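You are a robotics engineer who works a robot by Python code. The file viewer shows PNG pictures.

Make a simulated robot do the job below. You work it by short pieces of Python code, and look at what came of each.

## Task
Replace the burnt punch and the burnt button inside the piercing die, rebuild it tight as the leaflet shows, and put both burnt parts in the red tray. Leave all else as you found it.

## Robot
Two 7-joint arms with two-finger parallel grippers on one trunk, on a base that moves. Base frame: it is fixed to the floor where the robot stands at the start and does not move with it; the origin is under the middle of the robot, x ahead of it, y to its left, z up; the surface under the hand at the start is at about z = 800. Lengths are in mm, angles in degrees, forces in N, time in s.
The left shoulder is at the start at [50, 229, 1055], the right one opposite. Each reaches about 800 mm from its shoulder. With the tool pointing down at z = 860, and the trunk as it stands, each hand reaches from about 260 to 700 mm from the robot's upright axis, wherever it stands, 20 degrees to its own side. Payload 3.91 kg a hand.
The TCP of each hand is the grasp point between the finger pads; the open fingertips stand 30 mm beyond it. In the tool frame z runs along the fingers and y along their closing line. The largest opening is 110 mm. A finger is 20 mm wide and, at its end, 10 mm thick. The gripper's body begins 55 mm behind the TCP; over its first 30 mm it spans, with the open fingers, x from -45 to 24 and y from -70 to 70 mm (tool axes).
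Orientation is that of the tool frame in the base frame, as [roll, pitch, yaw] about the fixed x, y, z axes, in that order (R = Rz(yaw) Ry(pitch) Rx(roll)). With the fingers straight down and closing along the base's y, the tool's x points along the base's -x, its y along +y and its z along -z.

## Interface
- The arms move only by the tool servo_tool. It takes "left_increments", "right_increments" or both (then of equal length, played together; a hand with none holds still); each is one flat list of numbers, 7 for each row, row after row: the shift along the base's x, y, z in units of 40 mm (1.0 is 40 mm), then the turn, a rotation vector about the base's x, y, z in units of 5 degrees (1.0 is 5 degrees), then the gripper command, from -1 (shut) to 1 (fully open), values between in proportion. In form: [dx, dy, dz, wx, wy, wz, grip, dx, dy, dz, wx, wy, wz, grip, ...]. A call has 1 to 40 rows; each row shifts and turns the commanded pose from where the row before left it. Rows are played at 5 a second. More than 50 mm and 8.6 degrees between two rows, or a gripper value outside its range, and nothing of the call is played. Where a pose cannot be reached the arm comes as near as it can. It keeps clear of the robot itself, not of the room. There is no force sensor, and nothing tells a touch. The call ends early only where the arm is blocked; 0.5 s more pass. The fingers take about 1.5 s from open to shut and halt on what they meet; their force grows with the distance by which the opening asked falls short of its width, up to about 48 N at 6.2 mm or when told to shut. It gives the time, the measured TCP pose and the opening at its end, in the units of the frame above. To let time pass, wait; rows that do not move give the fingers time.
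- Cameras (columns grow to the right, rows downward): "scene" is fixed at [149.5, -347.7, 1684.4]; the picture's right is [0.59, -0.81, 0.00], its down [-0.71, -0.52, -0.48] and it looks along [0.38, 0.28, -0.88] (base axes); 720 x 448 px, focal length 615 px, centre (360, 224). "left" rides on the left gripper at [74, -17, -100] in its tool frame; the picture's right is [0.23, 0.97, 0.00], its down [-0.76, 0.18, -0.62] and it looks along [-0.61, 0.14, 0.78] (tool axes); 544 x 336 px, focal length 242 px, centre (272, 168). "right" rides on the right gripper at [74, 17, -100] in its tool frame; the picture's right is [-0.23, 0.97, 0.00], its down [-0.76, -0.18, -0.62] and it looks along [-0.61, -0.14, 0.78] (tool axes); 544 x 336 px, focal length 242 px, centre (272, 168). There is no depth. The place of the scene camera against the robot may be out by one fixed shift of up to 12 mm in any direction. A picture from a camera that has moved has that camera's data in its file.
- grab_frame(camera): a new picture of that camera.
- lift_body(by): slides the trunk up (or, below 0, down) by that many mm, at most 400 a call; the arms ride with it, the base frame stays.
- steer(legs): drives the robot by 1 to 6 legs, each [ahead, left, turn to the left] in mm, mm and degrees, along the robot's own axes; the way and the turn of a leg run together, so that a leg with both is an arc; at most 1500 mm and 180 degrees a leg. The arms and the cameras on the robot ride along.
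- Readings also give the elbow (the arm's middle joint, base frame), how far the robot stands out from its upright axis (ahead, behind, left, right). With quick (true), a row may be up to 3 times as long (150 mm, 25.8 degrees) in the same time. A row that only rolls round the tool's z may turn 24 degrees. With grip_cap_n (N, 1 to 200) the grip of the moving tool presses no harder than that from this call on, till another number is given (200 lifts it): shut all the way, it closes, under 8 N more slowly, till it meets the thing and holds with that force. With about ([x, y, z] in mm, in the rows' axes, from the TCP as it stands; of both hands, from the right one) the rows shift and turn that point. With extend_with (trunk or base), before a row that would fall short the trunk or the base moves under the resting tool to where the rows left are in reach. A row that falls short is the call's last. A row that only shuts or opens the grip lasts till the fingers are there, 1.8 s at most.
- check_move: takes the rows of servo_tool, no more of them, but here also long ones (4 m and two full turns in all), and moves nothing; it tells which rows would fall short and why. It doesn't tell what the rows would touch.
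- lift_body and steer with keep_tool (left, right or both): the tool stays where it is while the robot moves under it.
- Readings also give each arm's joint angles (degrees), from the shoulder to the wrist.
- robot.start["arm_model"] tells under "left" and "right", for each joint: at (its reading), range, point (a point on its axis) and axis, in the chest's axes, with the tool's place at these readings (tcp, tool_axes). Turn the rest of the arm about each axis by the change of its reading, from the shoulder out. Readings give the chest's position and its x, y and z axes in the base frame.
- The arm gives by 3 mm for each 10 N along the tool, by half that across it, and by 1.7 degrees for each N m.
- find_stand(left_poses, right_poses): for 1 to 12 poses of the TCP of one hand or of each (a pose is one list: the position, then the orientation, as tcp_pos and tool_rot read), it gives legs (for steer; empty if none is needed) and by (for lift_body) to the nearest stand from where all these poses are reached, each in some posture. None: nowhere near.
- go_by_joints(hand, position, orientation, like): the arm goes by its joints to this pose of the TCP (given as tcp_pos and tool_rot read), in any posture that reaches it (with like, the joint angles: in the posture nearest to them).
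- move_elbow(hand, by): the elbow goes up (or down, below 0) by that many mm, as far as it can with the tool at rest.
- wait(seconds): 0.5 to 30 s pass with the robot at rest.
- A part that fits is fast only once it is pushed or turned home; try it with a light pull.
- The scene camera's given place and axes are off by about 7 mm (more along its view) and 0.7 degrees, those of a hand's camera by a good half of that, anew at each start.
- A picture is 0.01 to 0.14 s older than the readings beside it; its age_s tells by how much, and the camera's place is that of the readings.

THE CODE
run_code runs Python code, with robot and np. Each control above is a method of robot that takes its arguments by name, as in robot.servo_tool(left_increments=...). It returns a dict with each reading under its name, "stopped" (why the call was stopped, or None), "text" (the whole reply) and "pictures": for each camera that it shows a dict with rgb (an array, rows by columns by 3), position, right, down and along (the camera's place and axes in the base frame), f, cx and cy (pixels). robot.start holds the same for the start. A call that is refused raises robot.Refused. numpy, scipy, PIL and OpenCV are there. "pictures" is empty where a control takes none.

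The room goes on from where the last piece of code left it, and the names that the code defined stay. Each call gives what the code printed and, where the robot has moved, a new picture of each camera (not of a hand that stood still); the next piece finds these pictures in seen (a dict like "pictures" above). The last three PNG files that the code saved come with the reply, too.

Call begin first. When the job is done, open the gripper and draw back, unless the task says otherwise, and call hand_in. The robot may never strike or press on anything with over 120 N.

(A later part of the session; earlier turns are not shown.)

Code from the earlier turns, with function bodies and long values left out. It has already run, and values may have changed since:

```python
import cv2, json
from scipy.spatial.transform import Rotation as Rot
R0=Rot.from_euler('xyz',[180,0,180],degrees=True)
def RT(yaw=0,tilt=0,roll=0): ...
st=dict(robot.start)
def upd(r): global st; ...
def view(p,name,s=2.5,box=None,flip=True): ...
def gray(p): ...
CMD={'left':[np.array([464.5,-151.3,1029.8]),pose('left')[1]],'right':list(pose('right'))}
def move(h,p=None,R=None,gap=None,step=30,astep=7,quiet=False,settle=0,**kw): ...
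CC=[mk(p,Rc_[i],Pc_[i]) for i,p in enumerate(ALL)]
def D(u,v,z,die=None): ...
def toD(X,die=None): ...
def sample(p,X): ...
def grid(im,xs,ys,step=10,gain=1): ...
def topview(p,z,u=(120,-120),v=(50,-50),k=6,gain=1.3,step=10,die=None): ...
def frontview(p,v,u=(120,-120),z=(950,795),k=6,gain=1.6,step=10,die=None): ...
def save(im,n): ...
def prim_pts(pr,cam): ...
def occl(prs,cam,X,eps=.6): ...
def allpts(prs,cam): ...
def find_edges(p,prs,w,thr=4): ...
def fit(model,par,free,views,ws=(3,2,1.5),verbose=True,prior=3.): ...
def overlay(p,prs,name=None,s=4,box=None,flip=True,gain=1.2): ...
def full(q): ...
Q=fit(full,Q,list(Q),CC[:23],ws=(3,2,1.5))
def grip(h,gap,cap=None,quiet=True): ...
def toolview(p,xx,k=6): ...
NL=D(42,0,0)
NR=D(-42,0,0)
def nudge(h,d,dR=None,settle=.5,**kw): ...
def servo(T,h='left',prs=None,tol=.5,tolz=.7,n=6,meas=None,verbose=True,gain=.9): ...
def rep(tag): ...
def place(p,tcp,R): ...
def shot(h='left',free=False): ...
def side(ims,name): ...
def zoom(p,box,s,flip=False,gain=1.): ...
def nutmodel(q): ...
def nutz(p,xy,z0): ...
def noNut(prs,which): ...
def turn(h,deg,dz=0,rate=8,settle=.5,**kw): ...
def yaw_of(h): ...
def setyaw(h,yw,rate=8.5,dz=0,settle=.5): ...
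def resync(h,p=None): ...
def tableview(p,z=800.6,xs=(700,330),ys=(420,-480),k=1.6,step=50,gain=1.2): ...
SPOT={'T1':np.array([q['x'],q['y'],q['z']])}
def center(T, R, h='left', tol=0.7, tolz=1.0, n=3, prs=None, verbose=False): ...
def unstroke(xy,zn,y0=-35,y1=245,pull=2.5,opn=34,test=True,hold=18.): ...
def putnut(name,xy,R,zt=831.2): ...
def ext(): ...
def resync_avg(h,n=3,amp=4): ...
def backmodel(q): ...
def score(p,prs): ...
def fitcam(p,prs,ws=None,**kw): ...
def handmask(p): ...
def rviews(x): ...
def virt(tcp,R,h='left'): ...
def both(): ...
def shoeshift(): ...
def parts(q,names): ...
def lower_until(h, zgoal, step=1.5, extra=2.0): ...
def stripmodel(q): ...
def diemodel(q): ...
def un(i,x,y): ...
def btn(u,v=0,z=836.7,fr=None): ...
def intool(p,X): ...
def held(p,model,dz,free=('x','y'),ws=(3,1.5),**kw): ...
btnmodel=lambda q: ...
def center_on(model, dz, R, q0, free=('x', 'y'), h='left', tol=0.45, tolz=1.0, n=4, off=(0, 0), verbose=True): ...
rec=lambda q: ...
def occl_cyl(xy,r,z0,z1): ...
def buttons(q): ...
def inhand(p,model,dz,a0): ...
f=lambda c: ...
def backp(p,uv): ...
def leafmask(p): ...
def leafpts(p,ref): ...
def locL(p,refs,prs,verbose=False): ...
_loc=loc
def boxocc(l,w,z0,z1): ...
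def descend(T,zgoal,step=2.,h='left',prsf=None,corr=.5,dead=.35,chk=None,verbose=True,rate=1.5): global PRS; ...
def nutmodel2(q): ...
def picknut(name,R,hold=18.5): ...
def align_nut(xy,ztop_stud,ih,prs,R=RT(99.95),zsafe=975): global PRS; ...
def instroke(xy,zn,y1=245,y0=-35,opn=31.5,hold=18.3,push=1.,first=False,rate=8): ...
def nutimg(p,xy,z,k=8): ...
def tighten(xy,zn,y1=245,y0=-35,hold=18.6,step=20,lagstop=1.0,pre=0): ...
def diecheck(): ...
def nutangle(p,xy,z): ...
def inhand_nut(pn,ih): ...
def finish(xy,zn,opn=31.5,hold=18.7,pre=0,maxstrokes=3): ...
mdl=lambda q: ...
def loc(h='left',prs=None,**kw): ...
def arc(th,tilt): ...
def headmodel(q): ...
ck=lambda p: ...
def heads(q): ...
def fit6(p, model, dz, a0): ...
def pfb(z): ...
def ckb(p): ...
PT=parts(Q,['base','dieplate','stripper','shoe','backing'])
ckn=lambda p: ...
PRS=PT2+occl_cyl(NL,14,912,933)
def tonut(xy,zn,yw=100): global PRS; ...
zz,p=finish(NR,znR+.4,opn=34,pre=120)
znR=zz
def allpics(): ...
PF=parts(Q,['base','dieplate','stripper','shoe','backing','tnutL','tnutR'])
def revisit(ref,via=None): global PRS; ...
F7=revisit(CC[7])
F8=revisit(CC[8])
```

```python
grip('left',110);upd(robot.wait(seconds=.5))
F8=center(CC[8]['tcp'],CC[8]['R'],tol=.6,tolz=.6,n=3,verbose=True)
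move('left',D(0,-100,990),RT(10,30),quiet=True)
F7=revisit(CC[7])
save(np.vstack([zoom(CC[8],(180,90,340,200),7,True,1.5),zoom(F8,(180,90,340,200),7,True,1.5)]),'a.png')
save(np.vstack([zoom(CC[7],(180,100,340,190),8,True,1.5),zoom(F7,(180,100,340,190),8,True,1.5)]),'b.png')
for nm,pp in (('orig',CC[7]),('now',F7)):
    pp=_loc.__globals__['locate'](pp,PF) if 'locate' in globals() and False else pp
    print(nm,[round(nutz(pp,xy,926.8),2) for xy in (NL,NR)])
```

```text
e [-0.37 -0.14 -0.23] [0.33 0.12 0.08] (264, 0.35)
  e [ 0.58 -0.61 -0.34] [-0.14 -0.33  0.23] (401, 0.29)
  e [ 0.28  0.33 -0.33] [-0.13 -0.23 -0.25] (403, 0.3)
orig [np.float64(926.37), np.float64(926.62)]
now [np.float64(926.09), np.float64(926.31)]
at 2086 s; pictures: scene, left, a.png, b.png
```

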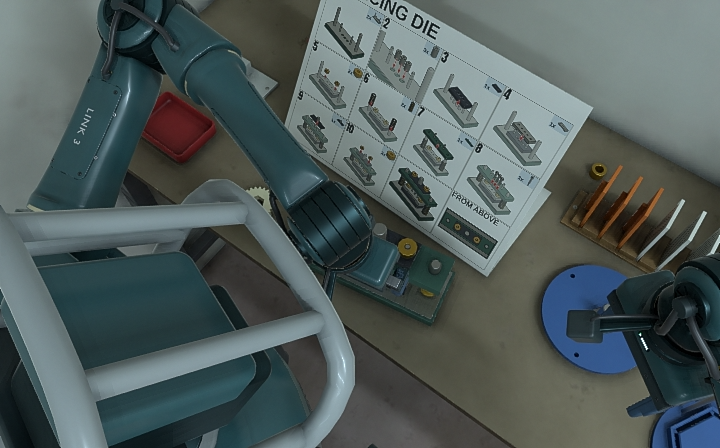

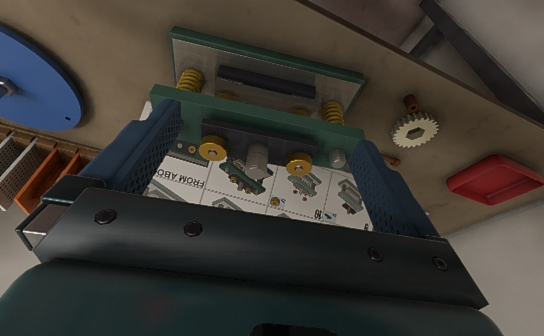

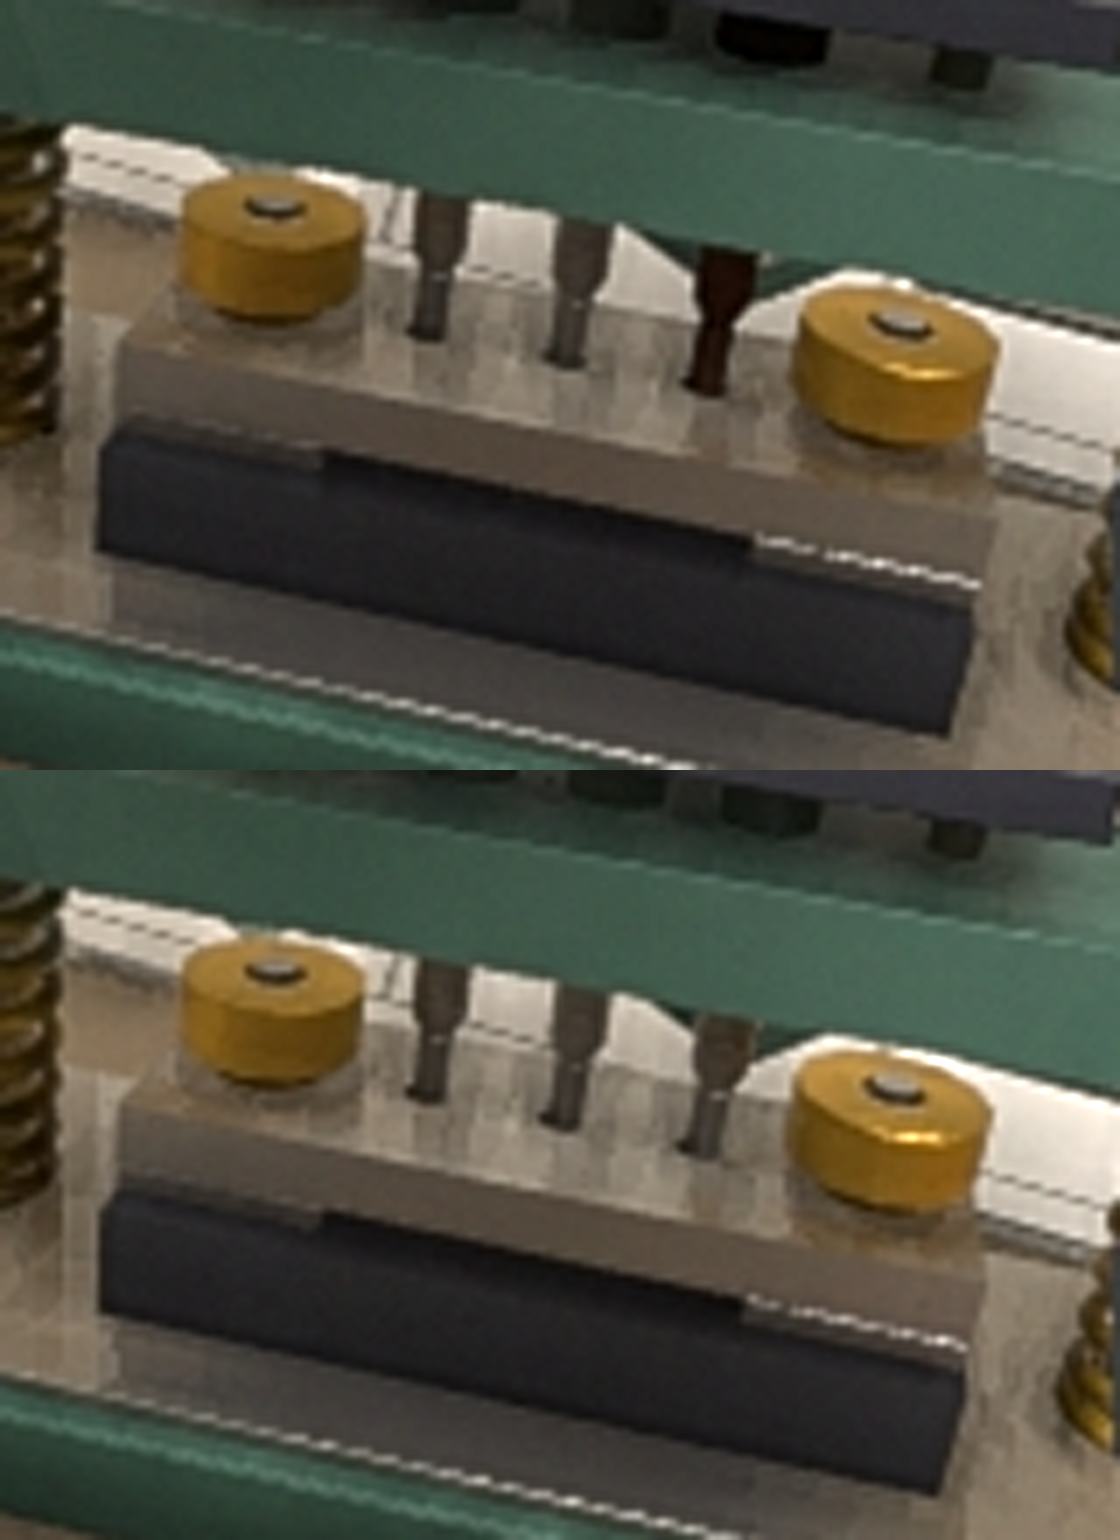

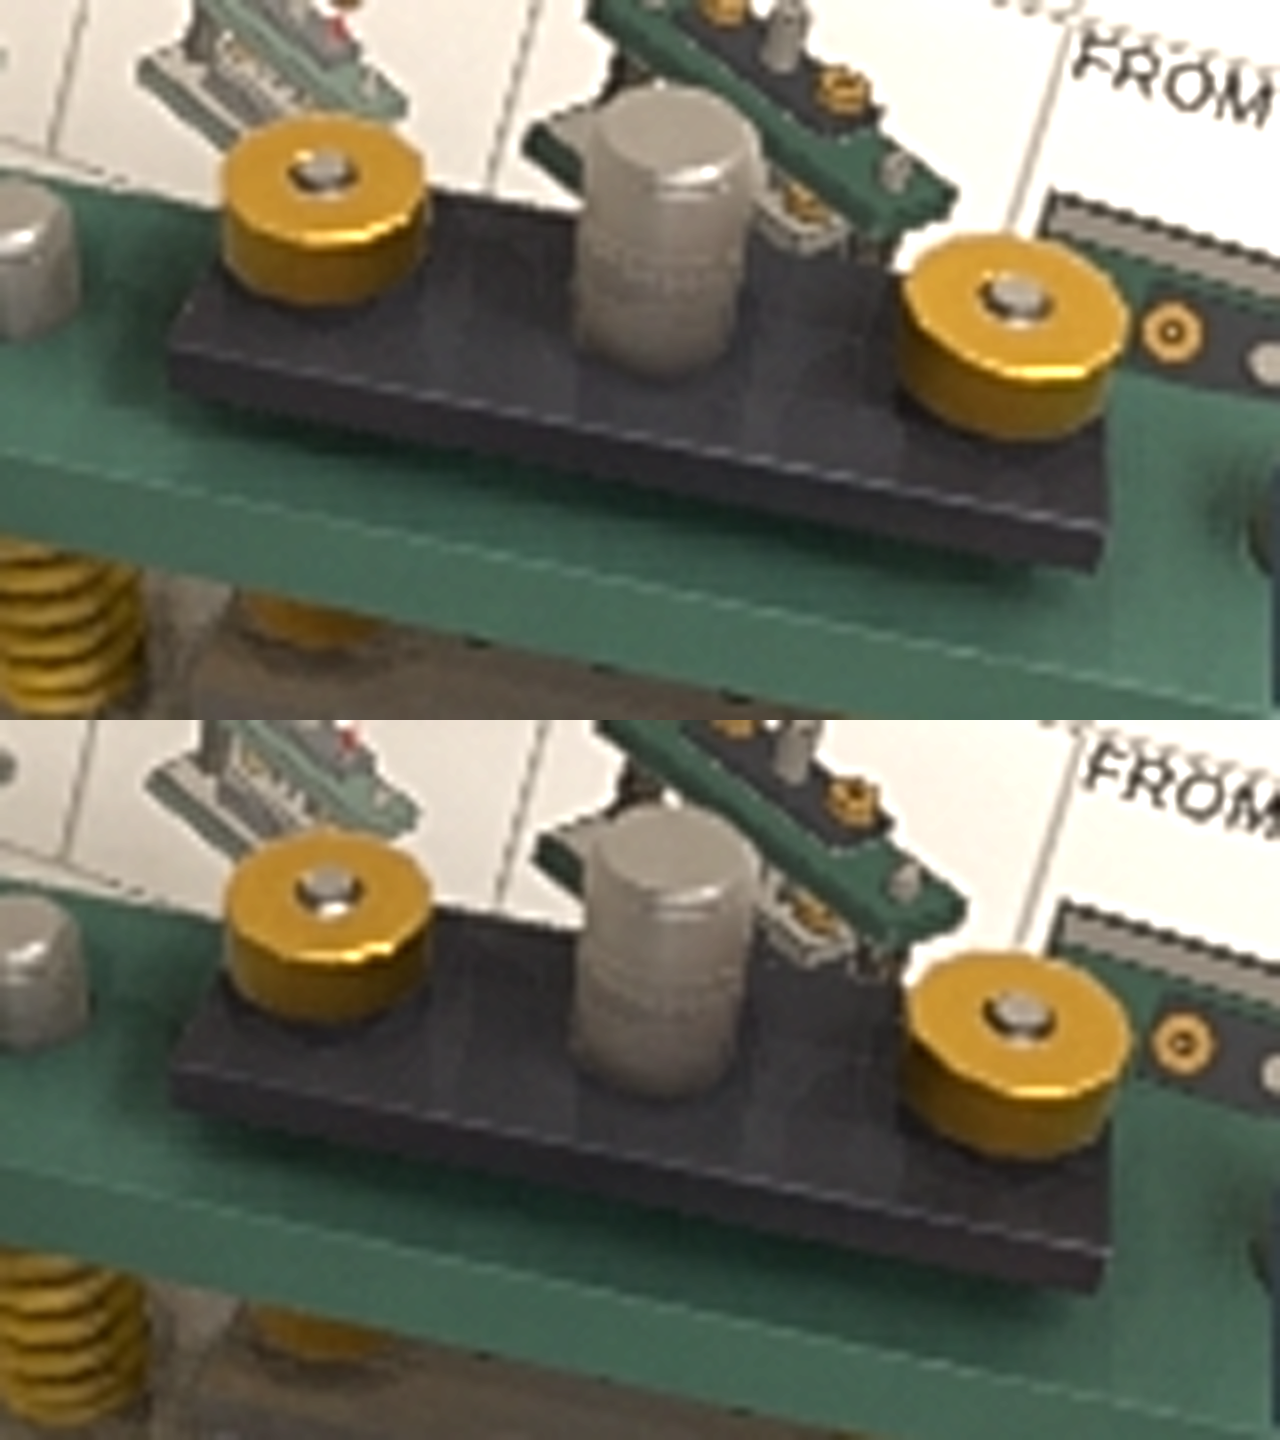

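```python
move('left',D(20,-40,1000),RT(10,0),gap=34,quiet=True)
move('left',[NL[0],NL[1],990],RT(60),quiet=True)
move('left',[NL[0],NL[1],985],RT(100),quiet=True,settle=.5)
PRS=PT+occl_cyl(NR,14,912,928)+occl_cyl(NL,14,912,928)
center([NL[0],NL[1],985],RT(100),tol=.8,n=2)
move('left',[NL[0],NL[1],926.7+18.7],RT(100),step=6,settle=.5,quiet=True)
center([NL[0],NL[1],926.7+18.7],RT(100),tol=.6,n=3,verbose=True)
zz,p=finish(NL,926.7,opn=34,pre=0,maxstrokes=1)
print(zz)
```

```text
e [-0.2   1.09 -0.32] [ 0.15 -0.3  -0.  ] (119, 0.24)
  e [ 0.56 -1.06  0.67] [-0.17  0.11  0.06] (117, 0.25)
  e [ 0.07 -0.22 -0.25] [-0.2   0.21  0.02] (118, 0.22)
gaps [24.2, 23.3, 23.2, 24.4, 24.7, 23.8, 23.1, 24.0, 24.6, 24.5, 23.4] 
 lags [0.0, -0.2, 1.5, 0.8, 0.5, 0.0, 0.6, 1.1, 0.6, 0.1, -0.5] slips 2
nut top 925.58 yaw 136 [ 0.08 -0.01]
925.5825335012913
at 2113 s; pictures: scene, left
```

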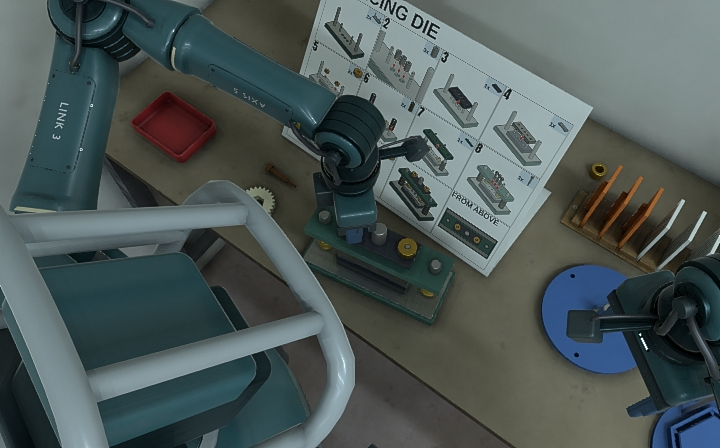

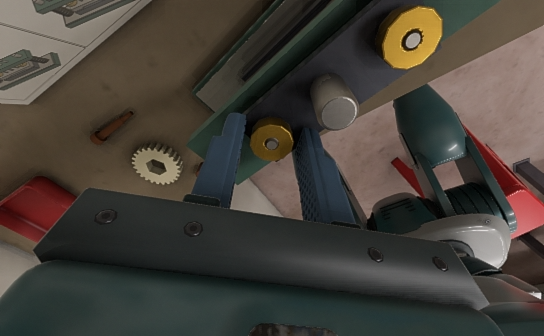

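```python
nudge('left',[0,0,15],step=5,settle=0)
move('left',[NL[0],NL[1],990],step=10,quiet=True)
ob=dict(SPOT['oldbtn']);ob['z']=819.8
Ro=RT(70)
move('left',[ob['x'],ob['y'],990],Ro,gap=28,quiet=True)
move('left',[ob['x'],ob['y'],870],Ro,step=15,settle=.5,quiet=True);ext()
p,ob=center_on(btnmodel,50,Ro,ob,tol=.8,n=2)
nudge('left',[0,0,-32],step=6)
p,ob=center_on(btnmodel,18.1,Ro,ob,tol=.6,n=3)
overlay(p,btnmodel(ob),'a.png',s=5,box=(200,70,350,230),gain=1.4)
```

```text
left extent y 374.5 elbow [312.1, 312.5, 1094.5]
  e [0.29 0.34 0.26] [0.51 0.32 0.62] {'x': 404.6, 'y': 27.3}
  e [ 0.71 -0.36  0.13] [0.21 0.1  0.11] {'x': 405.4, 'y': 26.51}
  e [ 1.48 -0.36 -1.16] [0.22 0.06 0.16] {'x': 404.96, 'y': 26.95}
  e [ 0.05 -0.52  0.5 ] [0.24 0.08 0.11] {'x': 405.06, 'y': 25.76}
at 2124 s; pictures: scene, left, a.png
```

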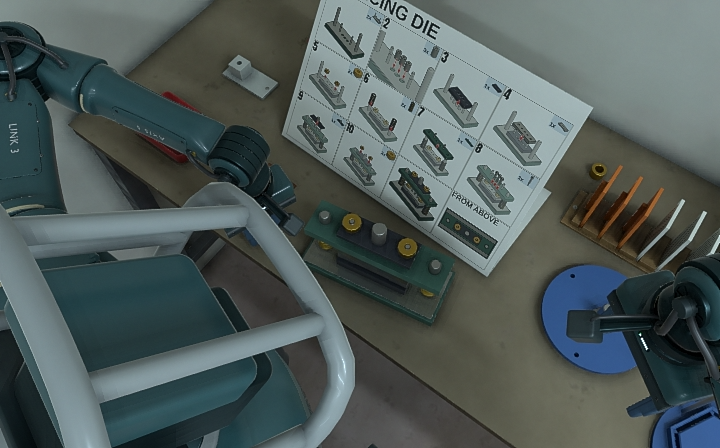

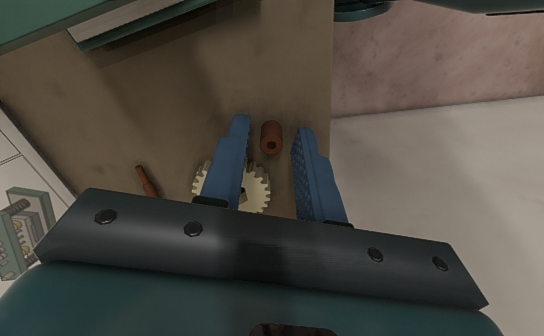

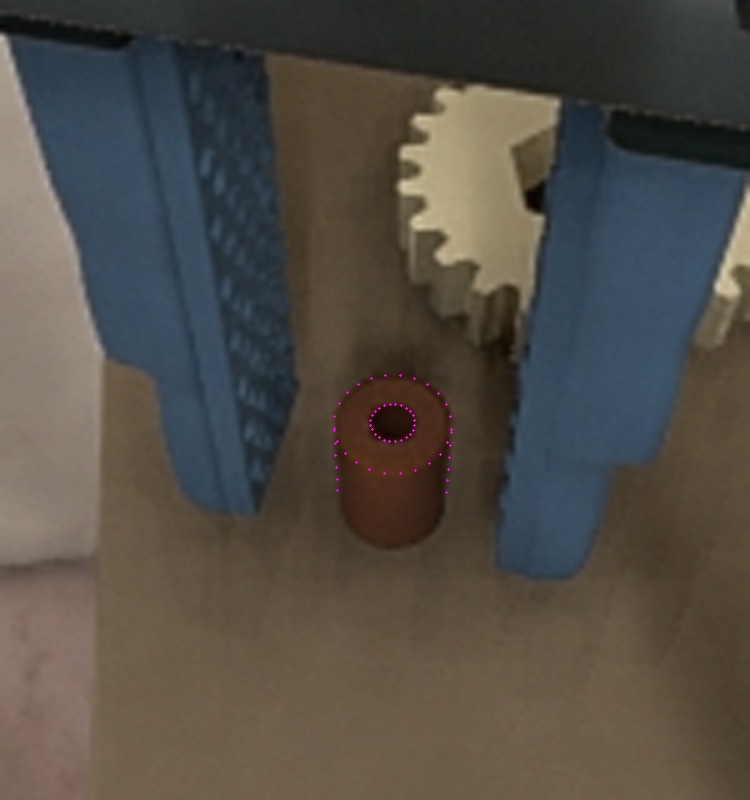

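```python
print('gap',grip('left',0,cap=25));upd(robot.wait(seconds=.5));print(st['left_finger_gap'])
nudge('left',[0,0,30],step=6);pn=shot();print(intool(pn,held(pn,btnmodel,18.1,('x','y','z'))[0]))
nudge('left',[0,0,90],step=20,settle=0)
def safe_move(P,R,lim=428,step=25):
    p0,r0=CMD['left'];p0=p0.copy();n=int(np.ceil(np.linalg.norm(np.array(P)-p0)/40));rv=(R*r0.inv()).as_rotvec()
    for i in range(1,n+1):
        move('left',p0+(np.array(P)-p0)*i/n,Rot.from_rotvec(rv*i/n)*r0,step=step,quiet=True)
        e=st['chest position'][1]+st['stands out'][2]
        if e>lim: ext();raise RuntimeError('near wall')
    ext()
safe_move([470,130,960],RT(20))
safe_move([465,275,940],RT(10))
upd(robot.wait(seconds=.5));pt=shot()
save(tableview(pt,z=830,xs=(540,390),ys=(360,190),k=4,step=20),'a.png')
```

```text
gap 13.1
13.1
[ 1.22 -0.37 16.26]
left extent y 404.7 elbow [258.6, 341.6, 1102.4]
left extent y 425.7 elbow [184.0, 365.3, 1067.0]
at 2137 s; pictures: scene, left, a.png
```

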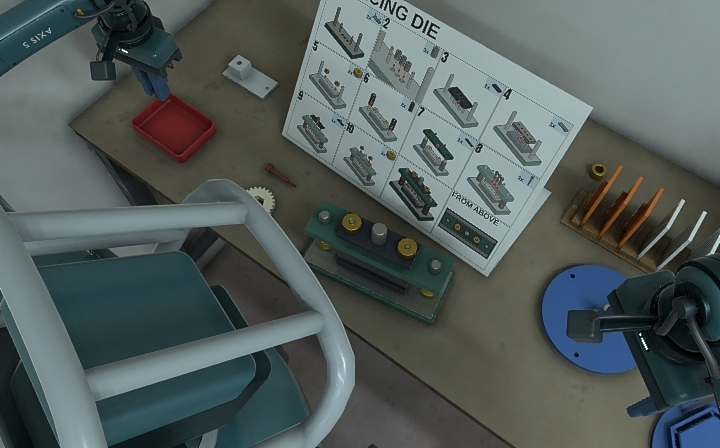

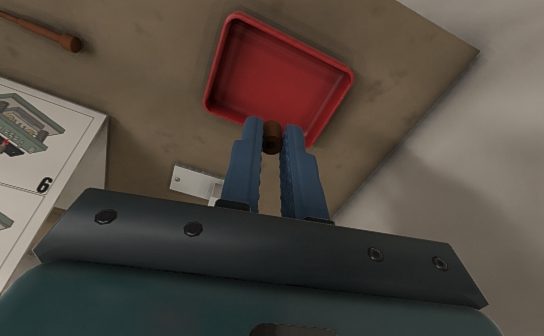

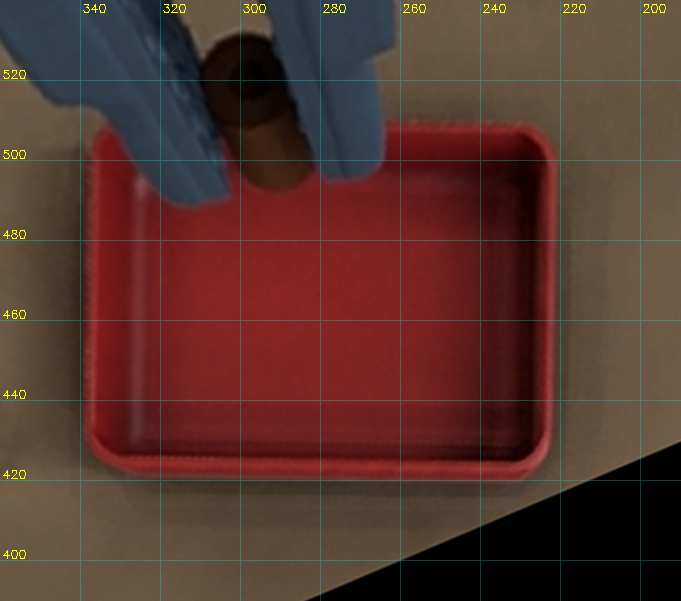

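```python
safe_move([466,290,885],RT(0),lim=433,step=12)
upd(robot.wait(seconds=.5));pt2=shot()
def traym(q):
    fr=(q['x'],q['y'],q['a']);return [('box',fr,(-q['l'],q['l'],-q['w'],q['w'],q['z']-1,q['z']),'t')]
for z in (822,826,830):
    a=tableview(pt,z=z,xs=(530,400),ys=(360,200),k=3,step=20,gain=1.5);b=tableview(pt2,z=z,xs=(530,400),ys=(360,200),k=3,step=20,gain=1.5)
    globals()['tv%d'%z]=np.vstack([a,b])
side([tv822,tv826,tv830],'a.png')
a=[np.vstack([tableview(x,z=z,xs=(530,400),ys=(360,200),k=3,step=20,gain=1.8) for x in (pt,pt2)]) for z in (801,804,807)]
side(a,'b.png')
```

```text
left extent y 425.6 elbow [176.4, 372.9, 1059.1]
at 2139 s; pictures: scene, left, a.png, b.png
```

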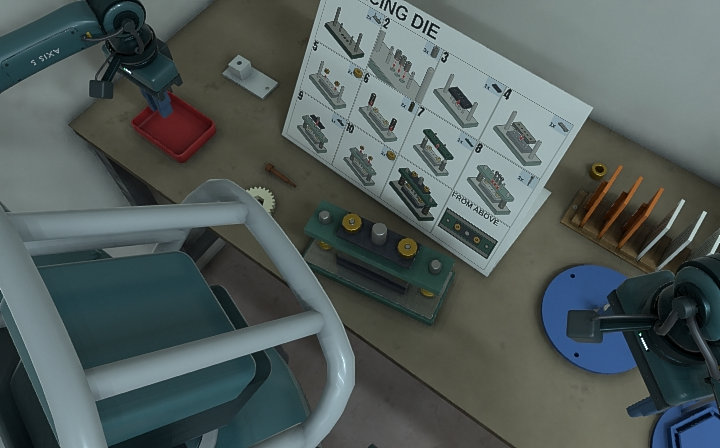

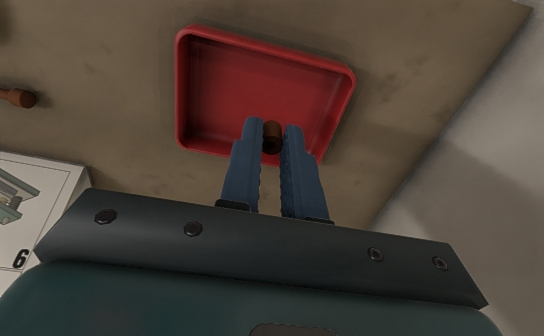

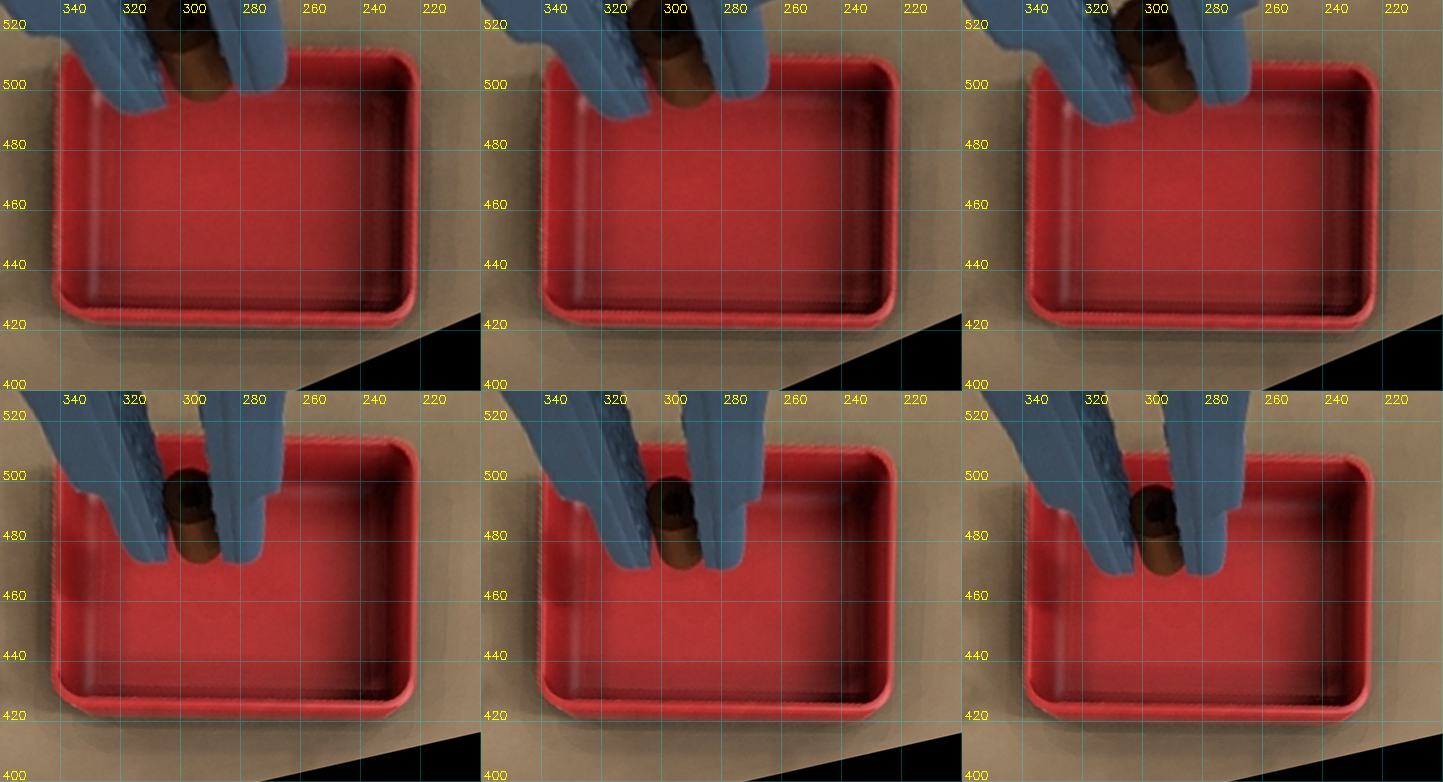

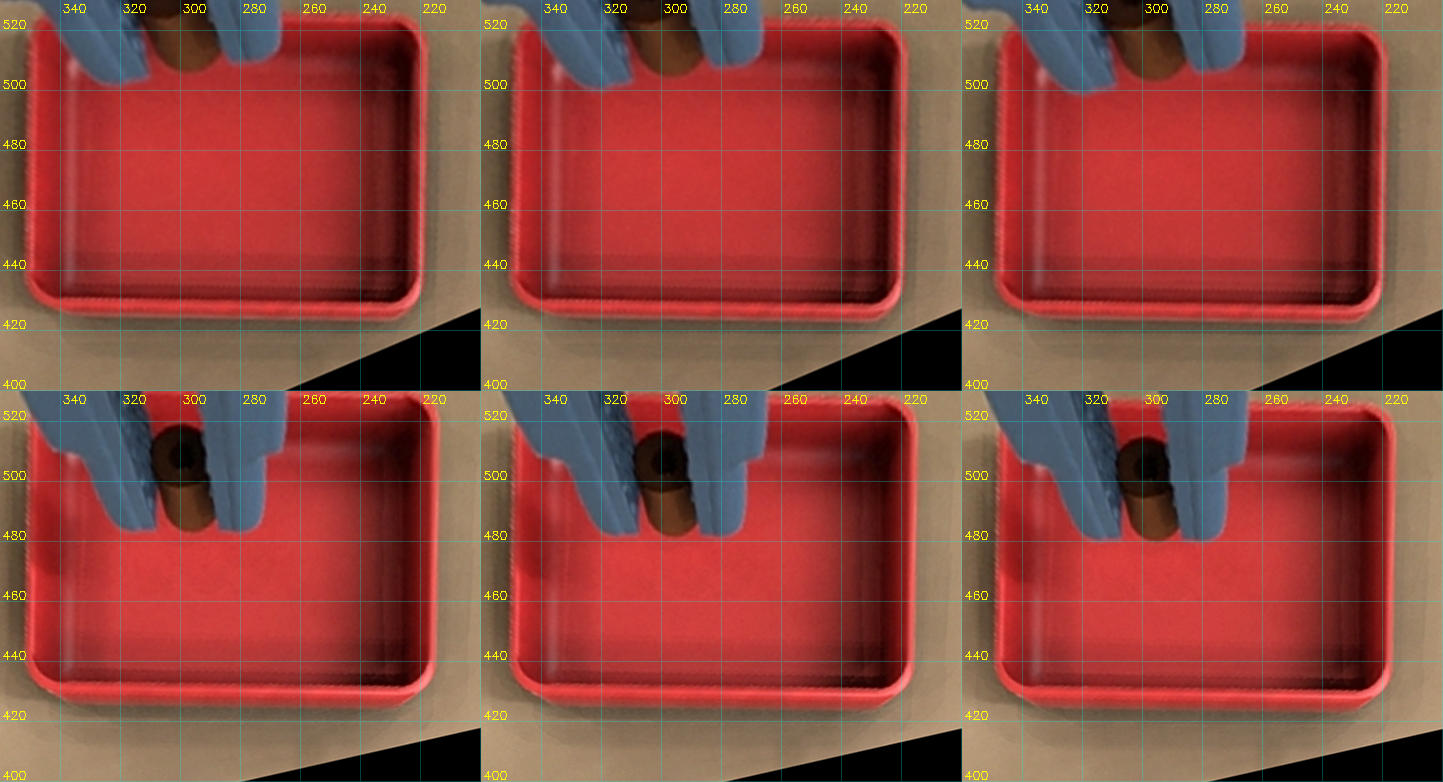

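```python
safe_move([467,302,870],RT(0),lim=433,step=8)
move('left',[467,302,846],RT(0),step=6,settle=.5,quiet=True);ext()
prev=shot();print(prev['tcp'])
def flow_scale(a,b):
    # mean picture motion of the surroundings between two hand pictures (px)
    m=handmask(a).astype(np.uint8);m[200:]=0;m[110:200,215:330]=0
    ga=np.clip(gray(a),0,255).astype(np.uint8);gb=np.clip(gray(b),0,255).astype(np.uint8)
    c=cv2.goodFeaturesToTrack(ga,40,.03,6,mask=m);c2,ok,_=cv2.calcOpticalFlowPyrLK(ga,gb,c,None,winSize=(15,15),maxLevel=1)
    return np.round(np.median((c2-c)[ok[:,0]>0,0],0),2)
for i in range(6):
    nudge('left',[0,0,-1.5],step=1.5);p=shot()
    print(round(CMD['left'][0][2],1),round(p['tcp'][2],1),flow_scale(prev,p),intool(p,held(p,btnmodel,17.5,('x','y','z'))[0]));prev=p
    if p['tcp'][2]-CMD['left'][0][2]>2.5: break
view(p,'a.png',s=4,box=(150,40,400,230))
```

```text
left extent y 424.6 elbow [174.1, 368.1, 1059.0]
left extent y 424.7 elbow [174.1, 375.1, 1054.3]
[467.39 302.04 846.58]
844.5 844.3 [-3.76  2.03] [-0.6   0.02 18.97]
843.0 843.1 [-2.41 -1.06] [-0.24 -0.07 18.44]
841.5 842.5 [0.57 2.41] [-0.28 -0.03 18.5 ]
840.0 842.3 [ 0.67 -0.38] [ 0.16 -0.13 17.8 ]
838.5 842.3 [ 0.07 -0.01] [ 0.06 -0.15 17.96]
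at 2147 s; pictures: scene, left, a.png
```

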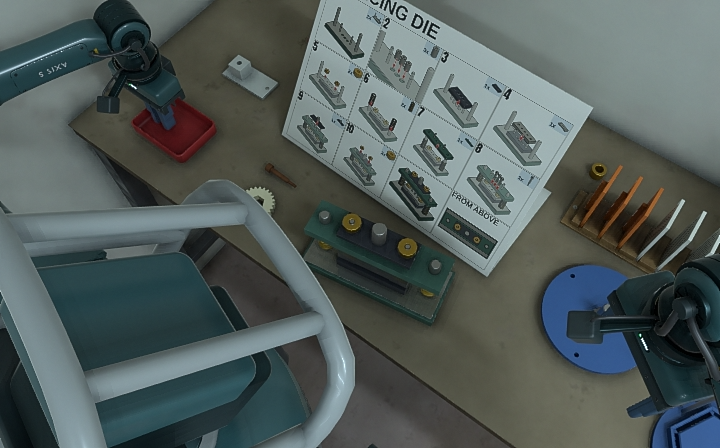

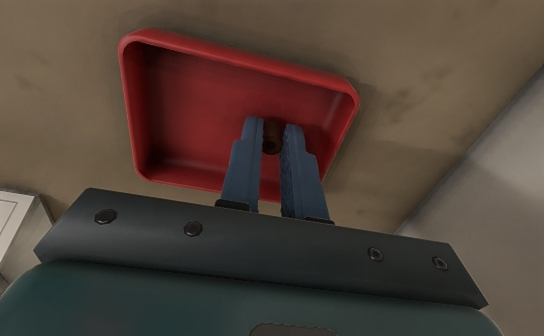

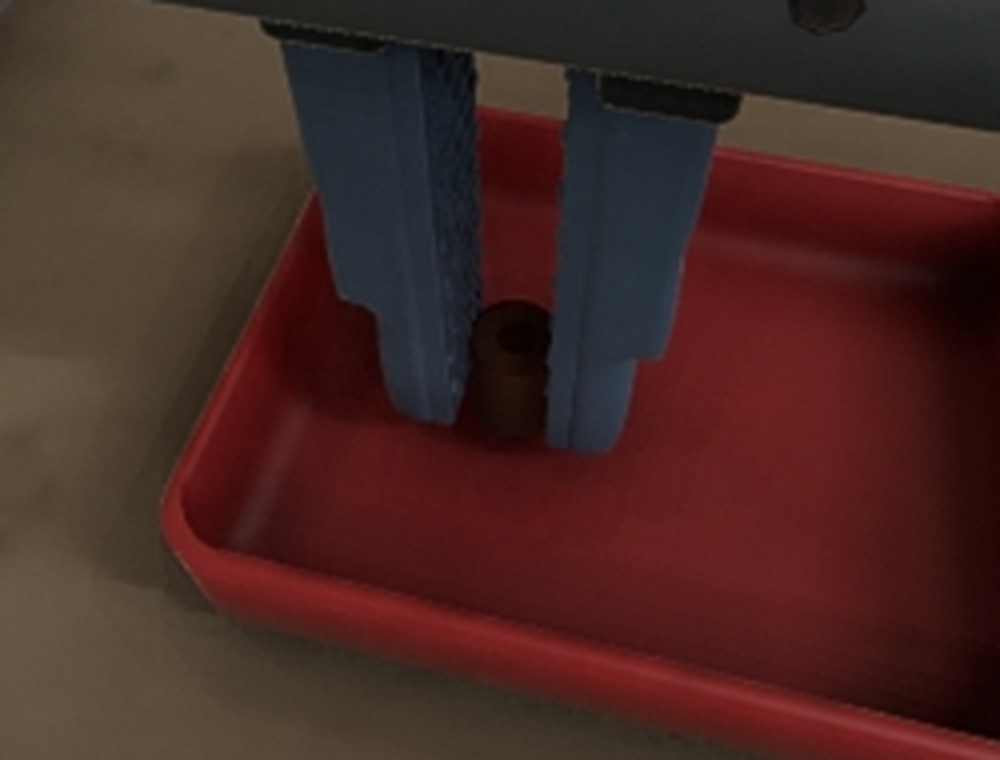

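```python
nudge('left',[0,0,3],step=1.5)
grip('left',22);upd(robot.wait(seconds=.5))
nudge('left',[0,0,30],step=5,settle=0)
safe_move([467,290,930],RT(0),lim=433,step=15)
upd(robot.wait(seconds=.5));view(shot(),'a.png',s=3,box=(150,0,400,230))
safe_move([500,120,950],RT(60),lim=433)
move('left',[503,80,900],RT(90),gap=30,step=15,settle=.5,quiet=True);ext()
pp=shot()
save(tableview(pp,z=806,xs=(560,410),ys=(140,10),k=6,step=10,gain=1.6),'b.png')
```

```text
left extent y 424.6 elbow [180.8, 370.2, 1065.0]
left extent y 390.6 elbow [289.3, 326.2, 1086.9]
left extent y 374.1 elbow [314.1, 309.9, 1077.7]
at 2159 s; pictures: scene, left, a.png, b.png
```

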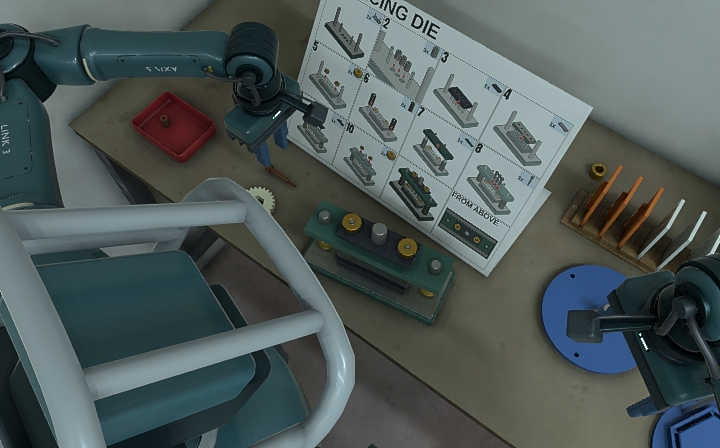

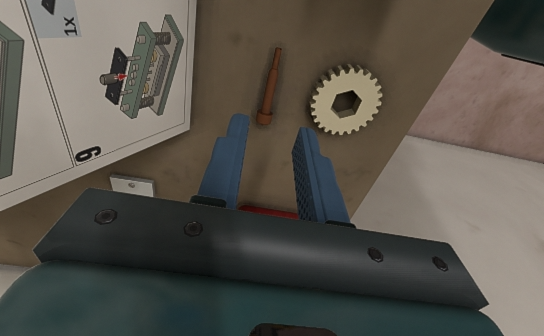

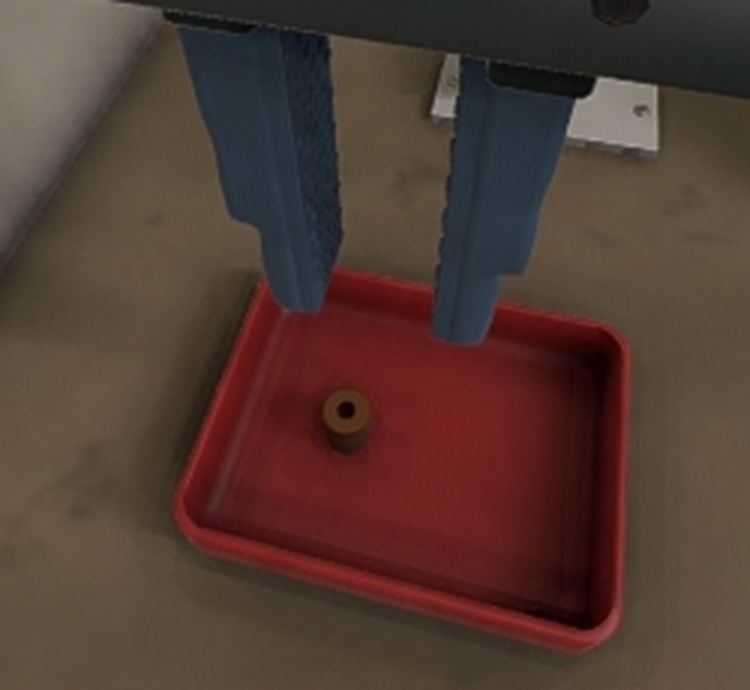

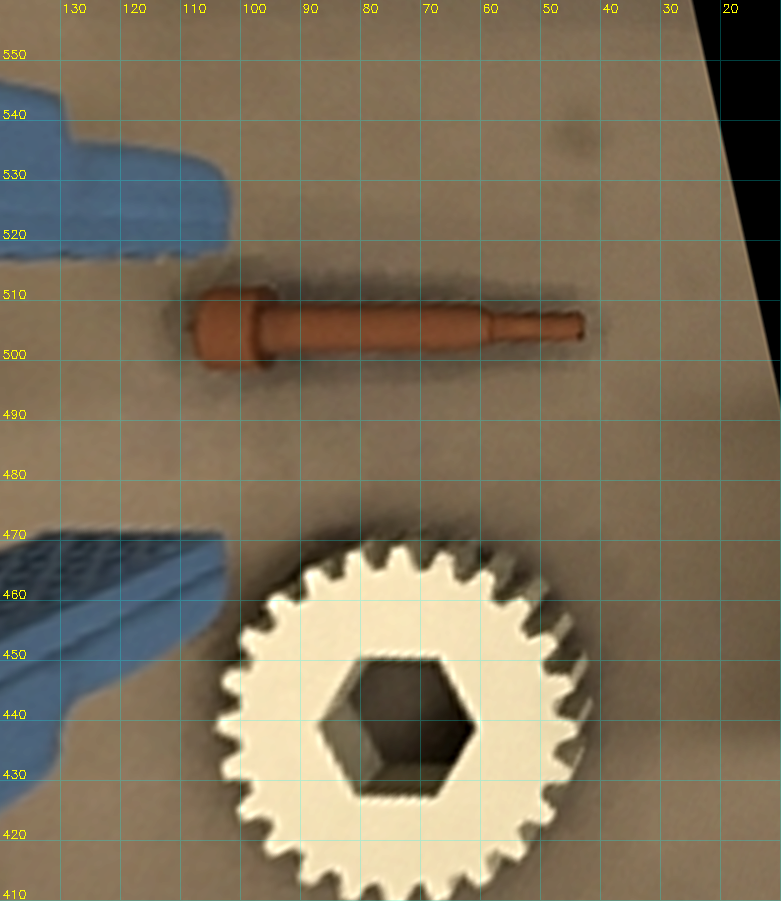

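```python
grip('left',24)
move('left',[505.3,83,850],RT(90),step=10,settle=.5,quiet=True)
p=shot();print(p['tcp'],p['read'])
a=tableview(p,z=806,xs=(540,470),ys=(130,30),k=7,step=10,gain=1.6)
nudge('left',[505.3-p['tcp'][0],83-p['tcp'][1],836-p['tcp'][2]],step=4)
p=shot();print(p['tcp'],p['read'])
b=tableview(p,z=806,xs=(540,470),ys=(130,30),k=7,step=10,gain=1.6)
side([a,b],'b.png');view(p,'a.png',s=5,box=(200,20,350,200))
```

```text
[505.13  83.25 850.45] [505.2  83.3 850.7]
[505.48  83.48 835.57] [504.9  83.4 835.6]
at 2163 s; pictures: scene, left, b.png, a.png
```

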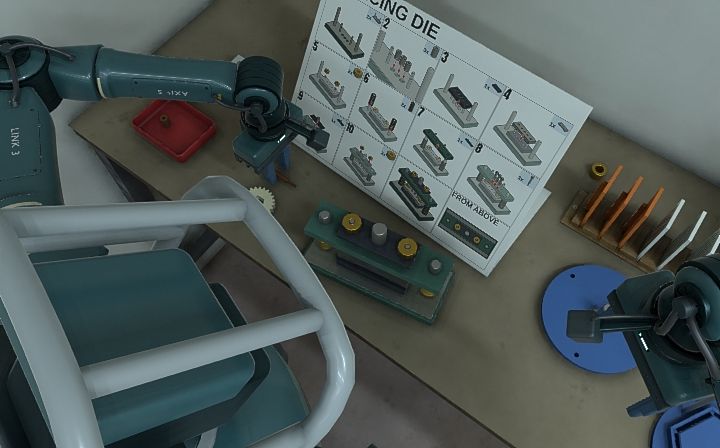

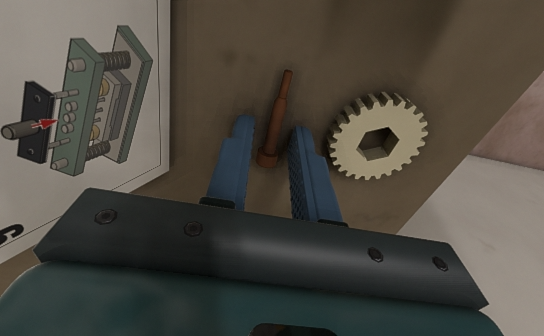

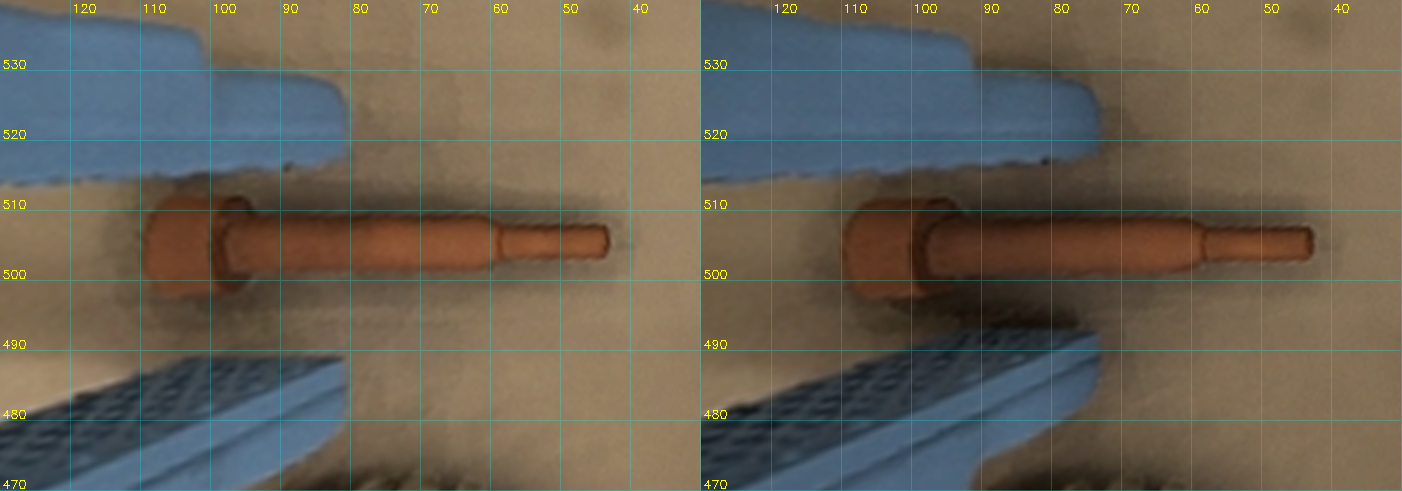

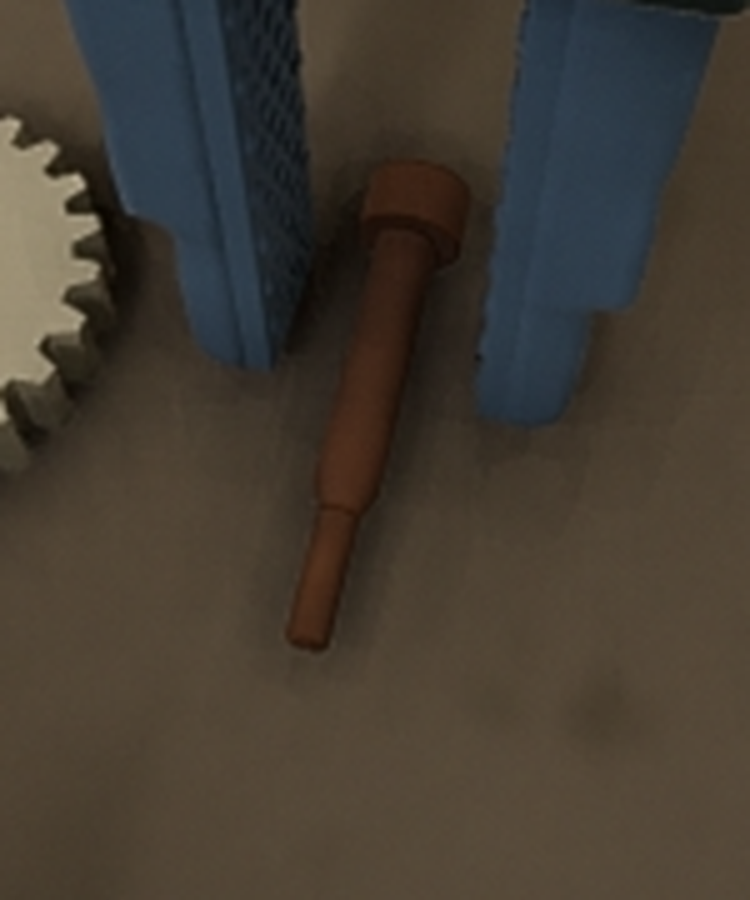

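```python
nudge('left',[-.3,-1,-3.7],step=1.5);p=shot();print(p['tcp'],p['read'],CMD['left'][0])
print('gap',grip('left',0,cap=25));upd(robot.wait(seconds=.5));print(st['left_finger_gap'])
pg=shot();zg=pg['tcp'][2];print(zg)
nudge('left',[0,0,6],step=2);p1=shot();print(st['left_finger_gap'])
side([zoom(x,(220,40,330,190),6,True,1.6) for x in (pg,p1)],'a.png')
```

```text
[505.61  82.87 832.21] [505.7  83.4 832. ] [505.17  81.75 831.85]
gap 6.6
6.6
832.2091909711501
6.6
at 2167 s; pictures: scene, left, a.png
```

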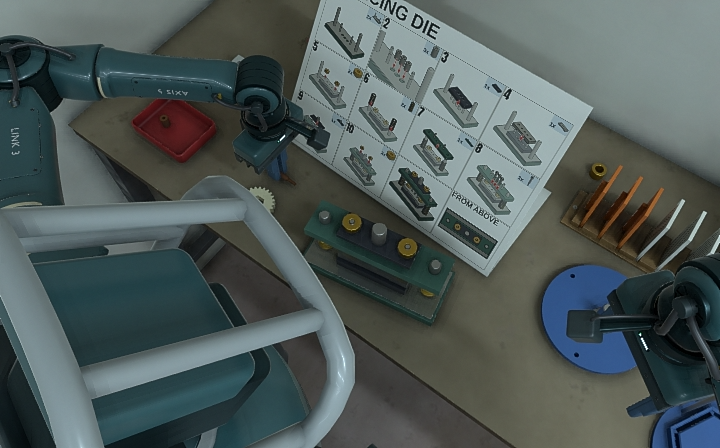

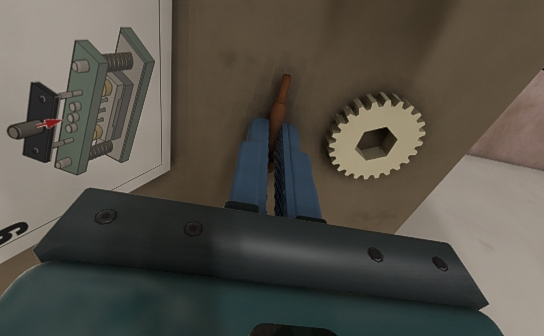

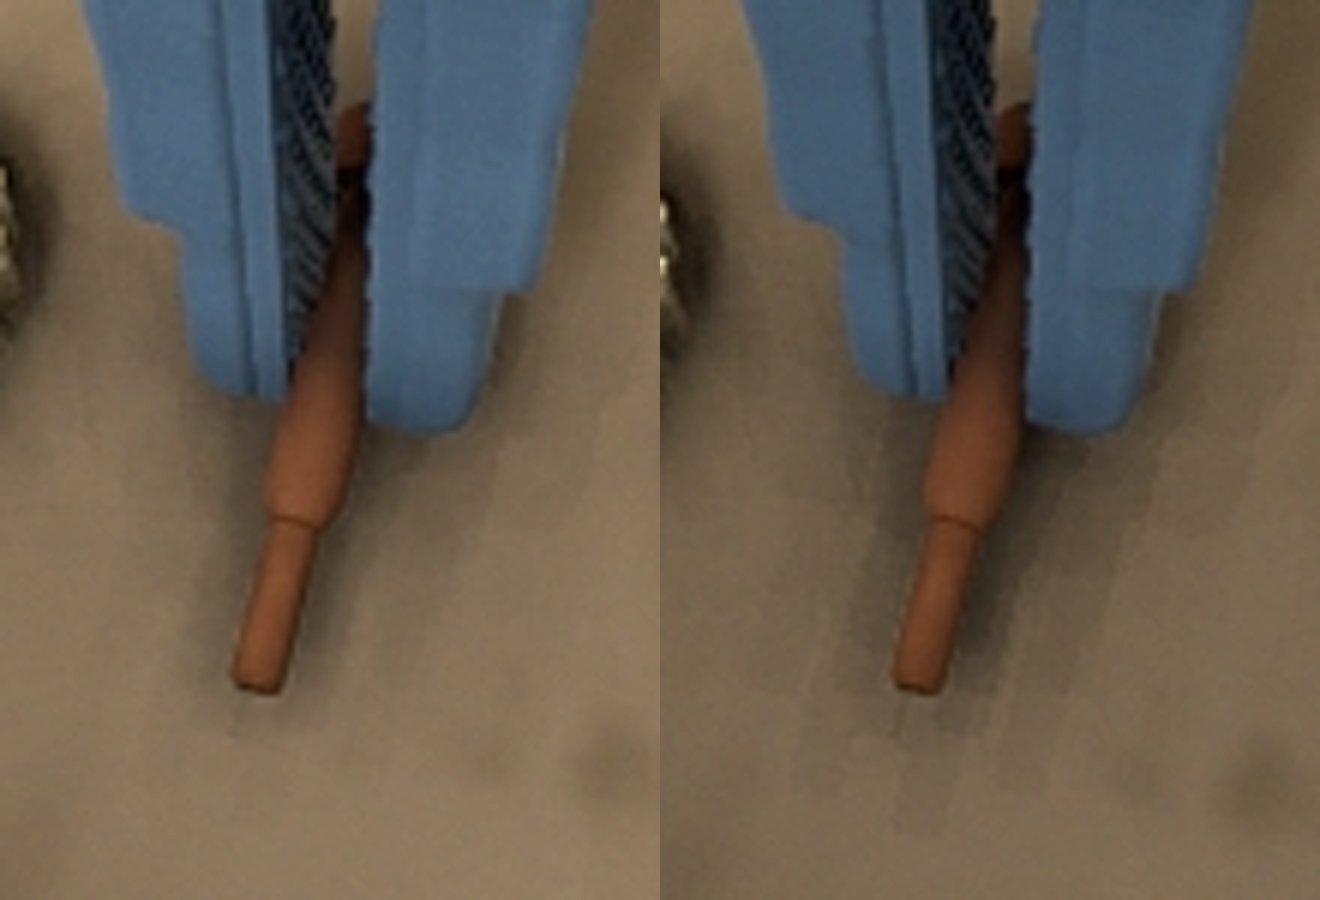

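```python
nudge('left',[0,0,30],step=6,settle=0)
nudge('left',[-10,0,40],step=12,settle=0)
safe_move([490,160,910],RT(45),lim=433,step=15)
safe_move([477,258,900],RT(0),lim=433,step=15)
move('left',[477,258,862],RT(0),step=6,settle=.5,quiet=True);ext()
p=shot();print(p['tcp'],st['left_finger_gap'])
save(tableview(p,z=828,xs=(530,400),ys=(360,200),k=5,step=10,gain=1.6),'a.png')
```

```text
left extent y 409.7 elbow [255.0, 347.6, 1074.6]
left extent y 423.2 elbow [199.0, 364.4, 1059.9]
left extent y 423.2 elbow [195.1, 363.9, 1056.7]
[478.97 258.54 863.4 ] 6.6
at 2178 s; pictures: scene, left, a.png
```

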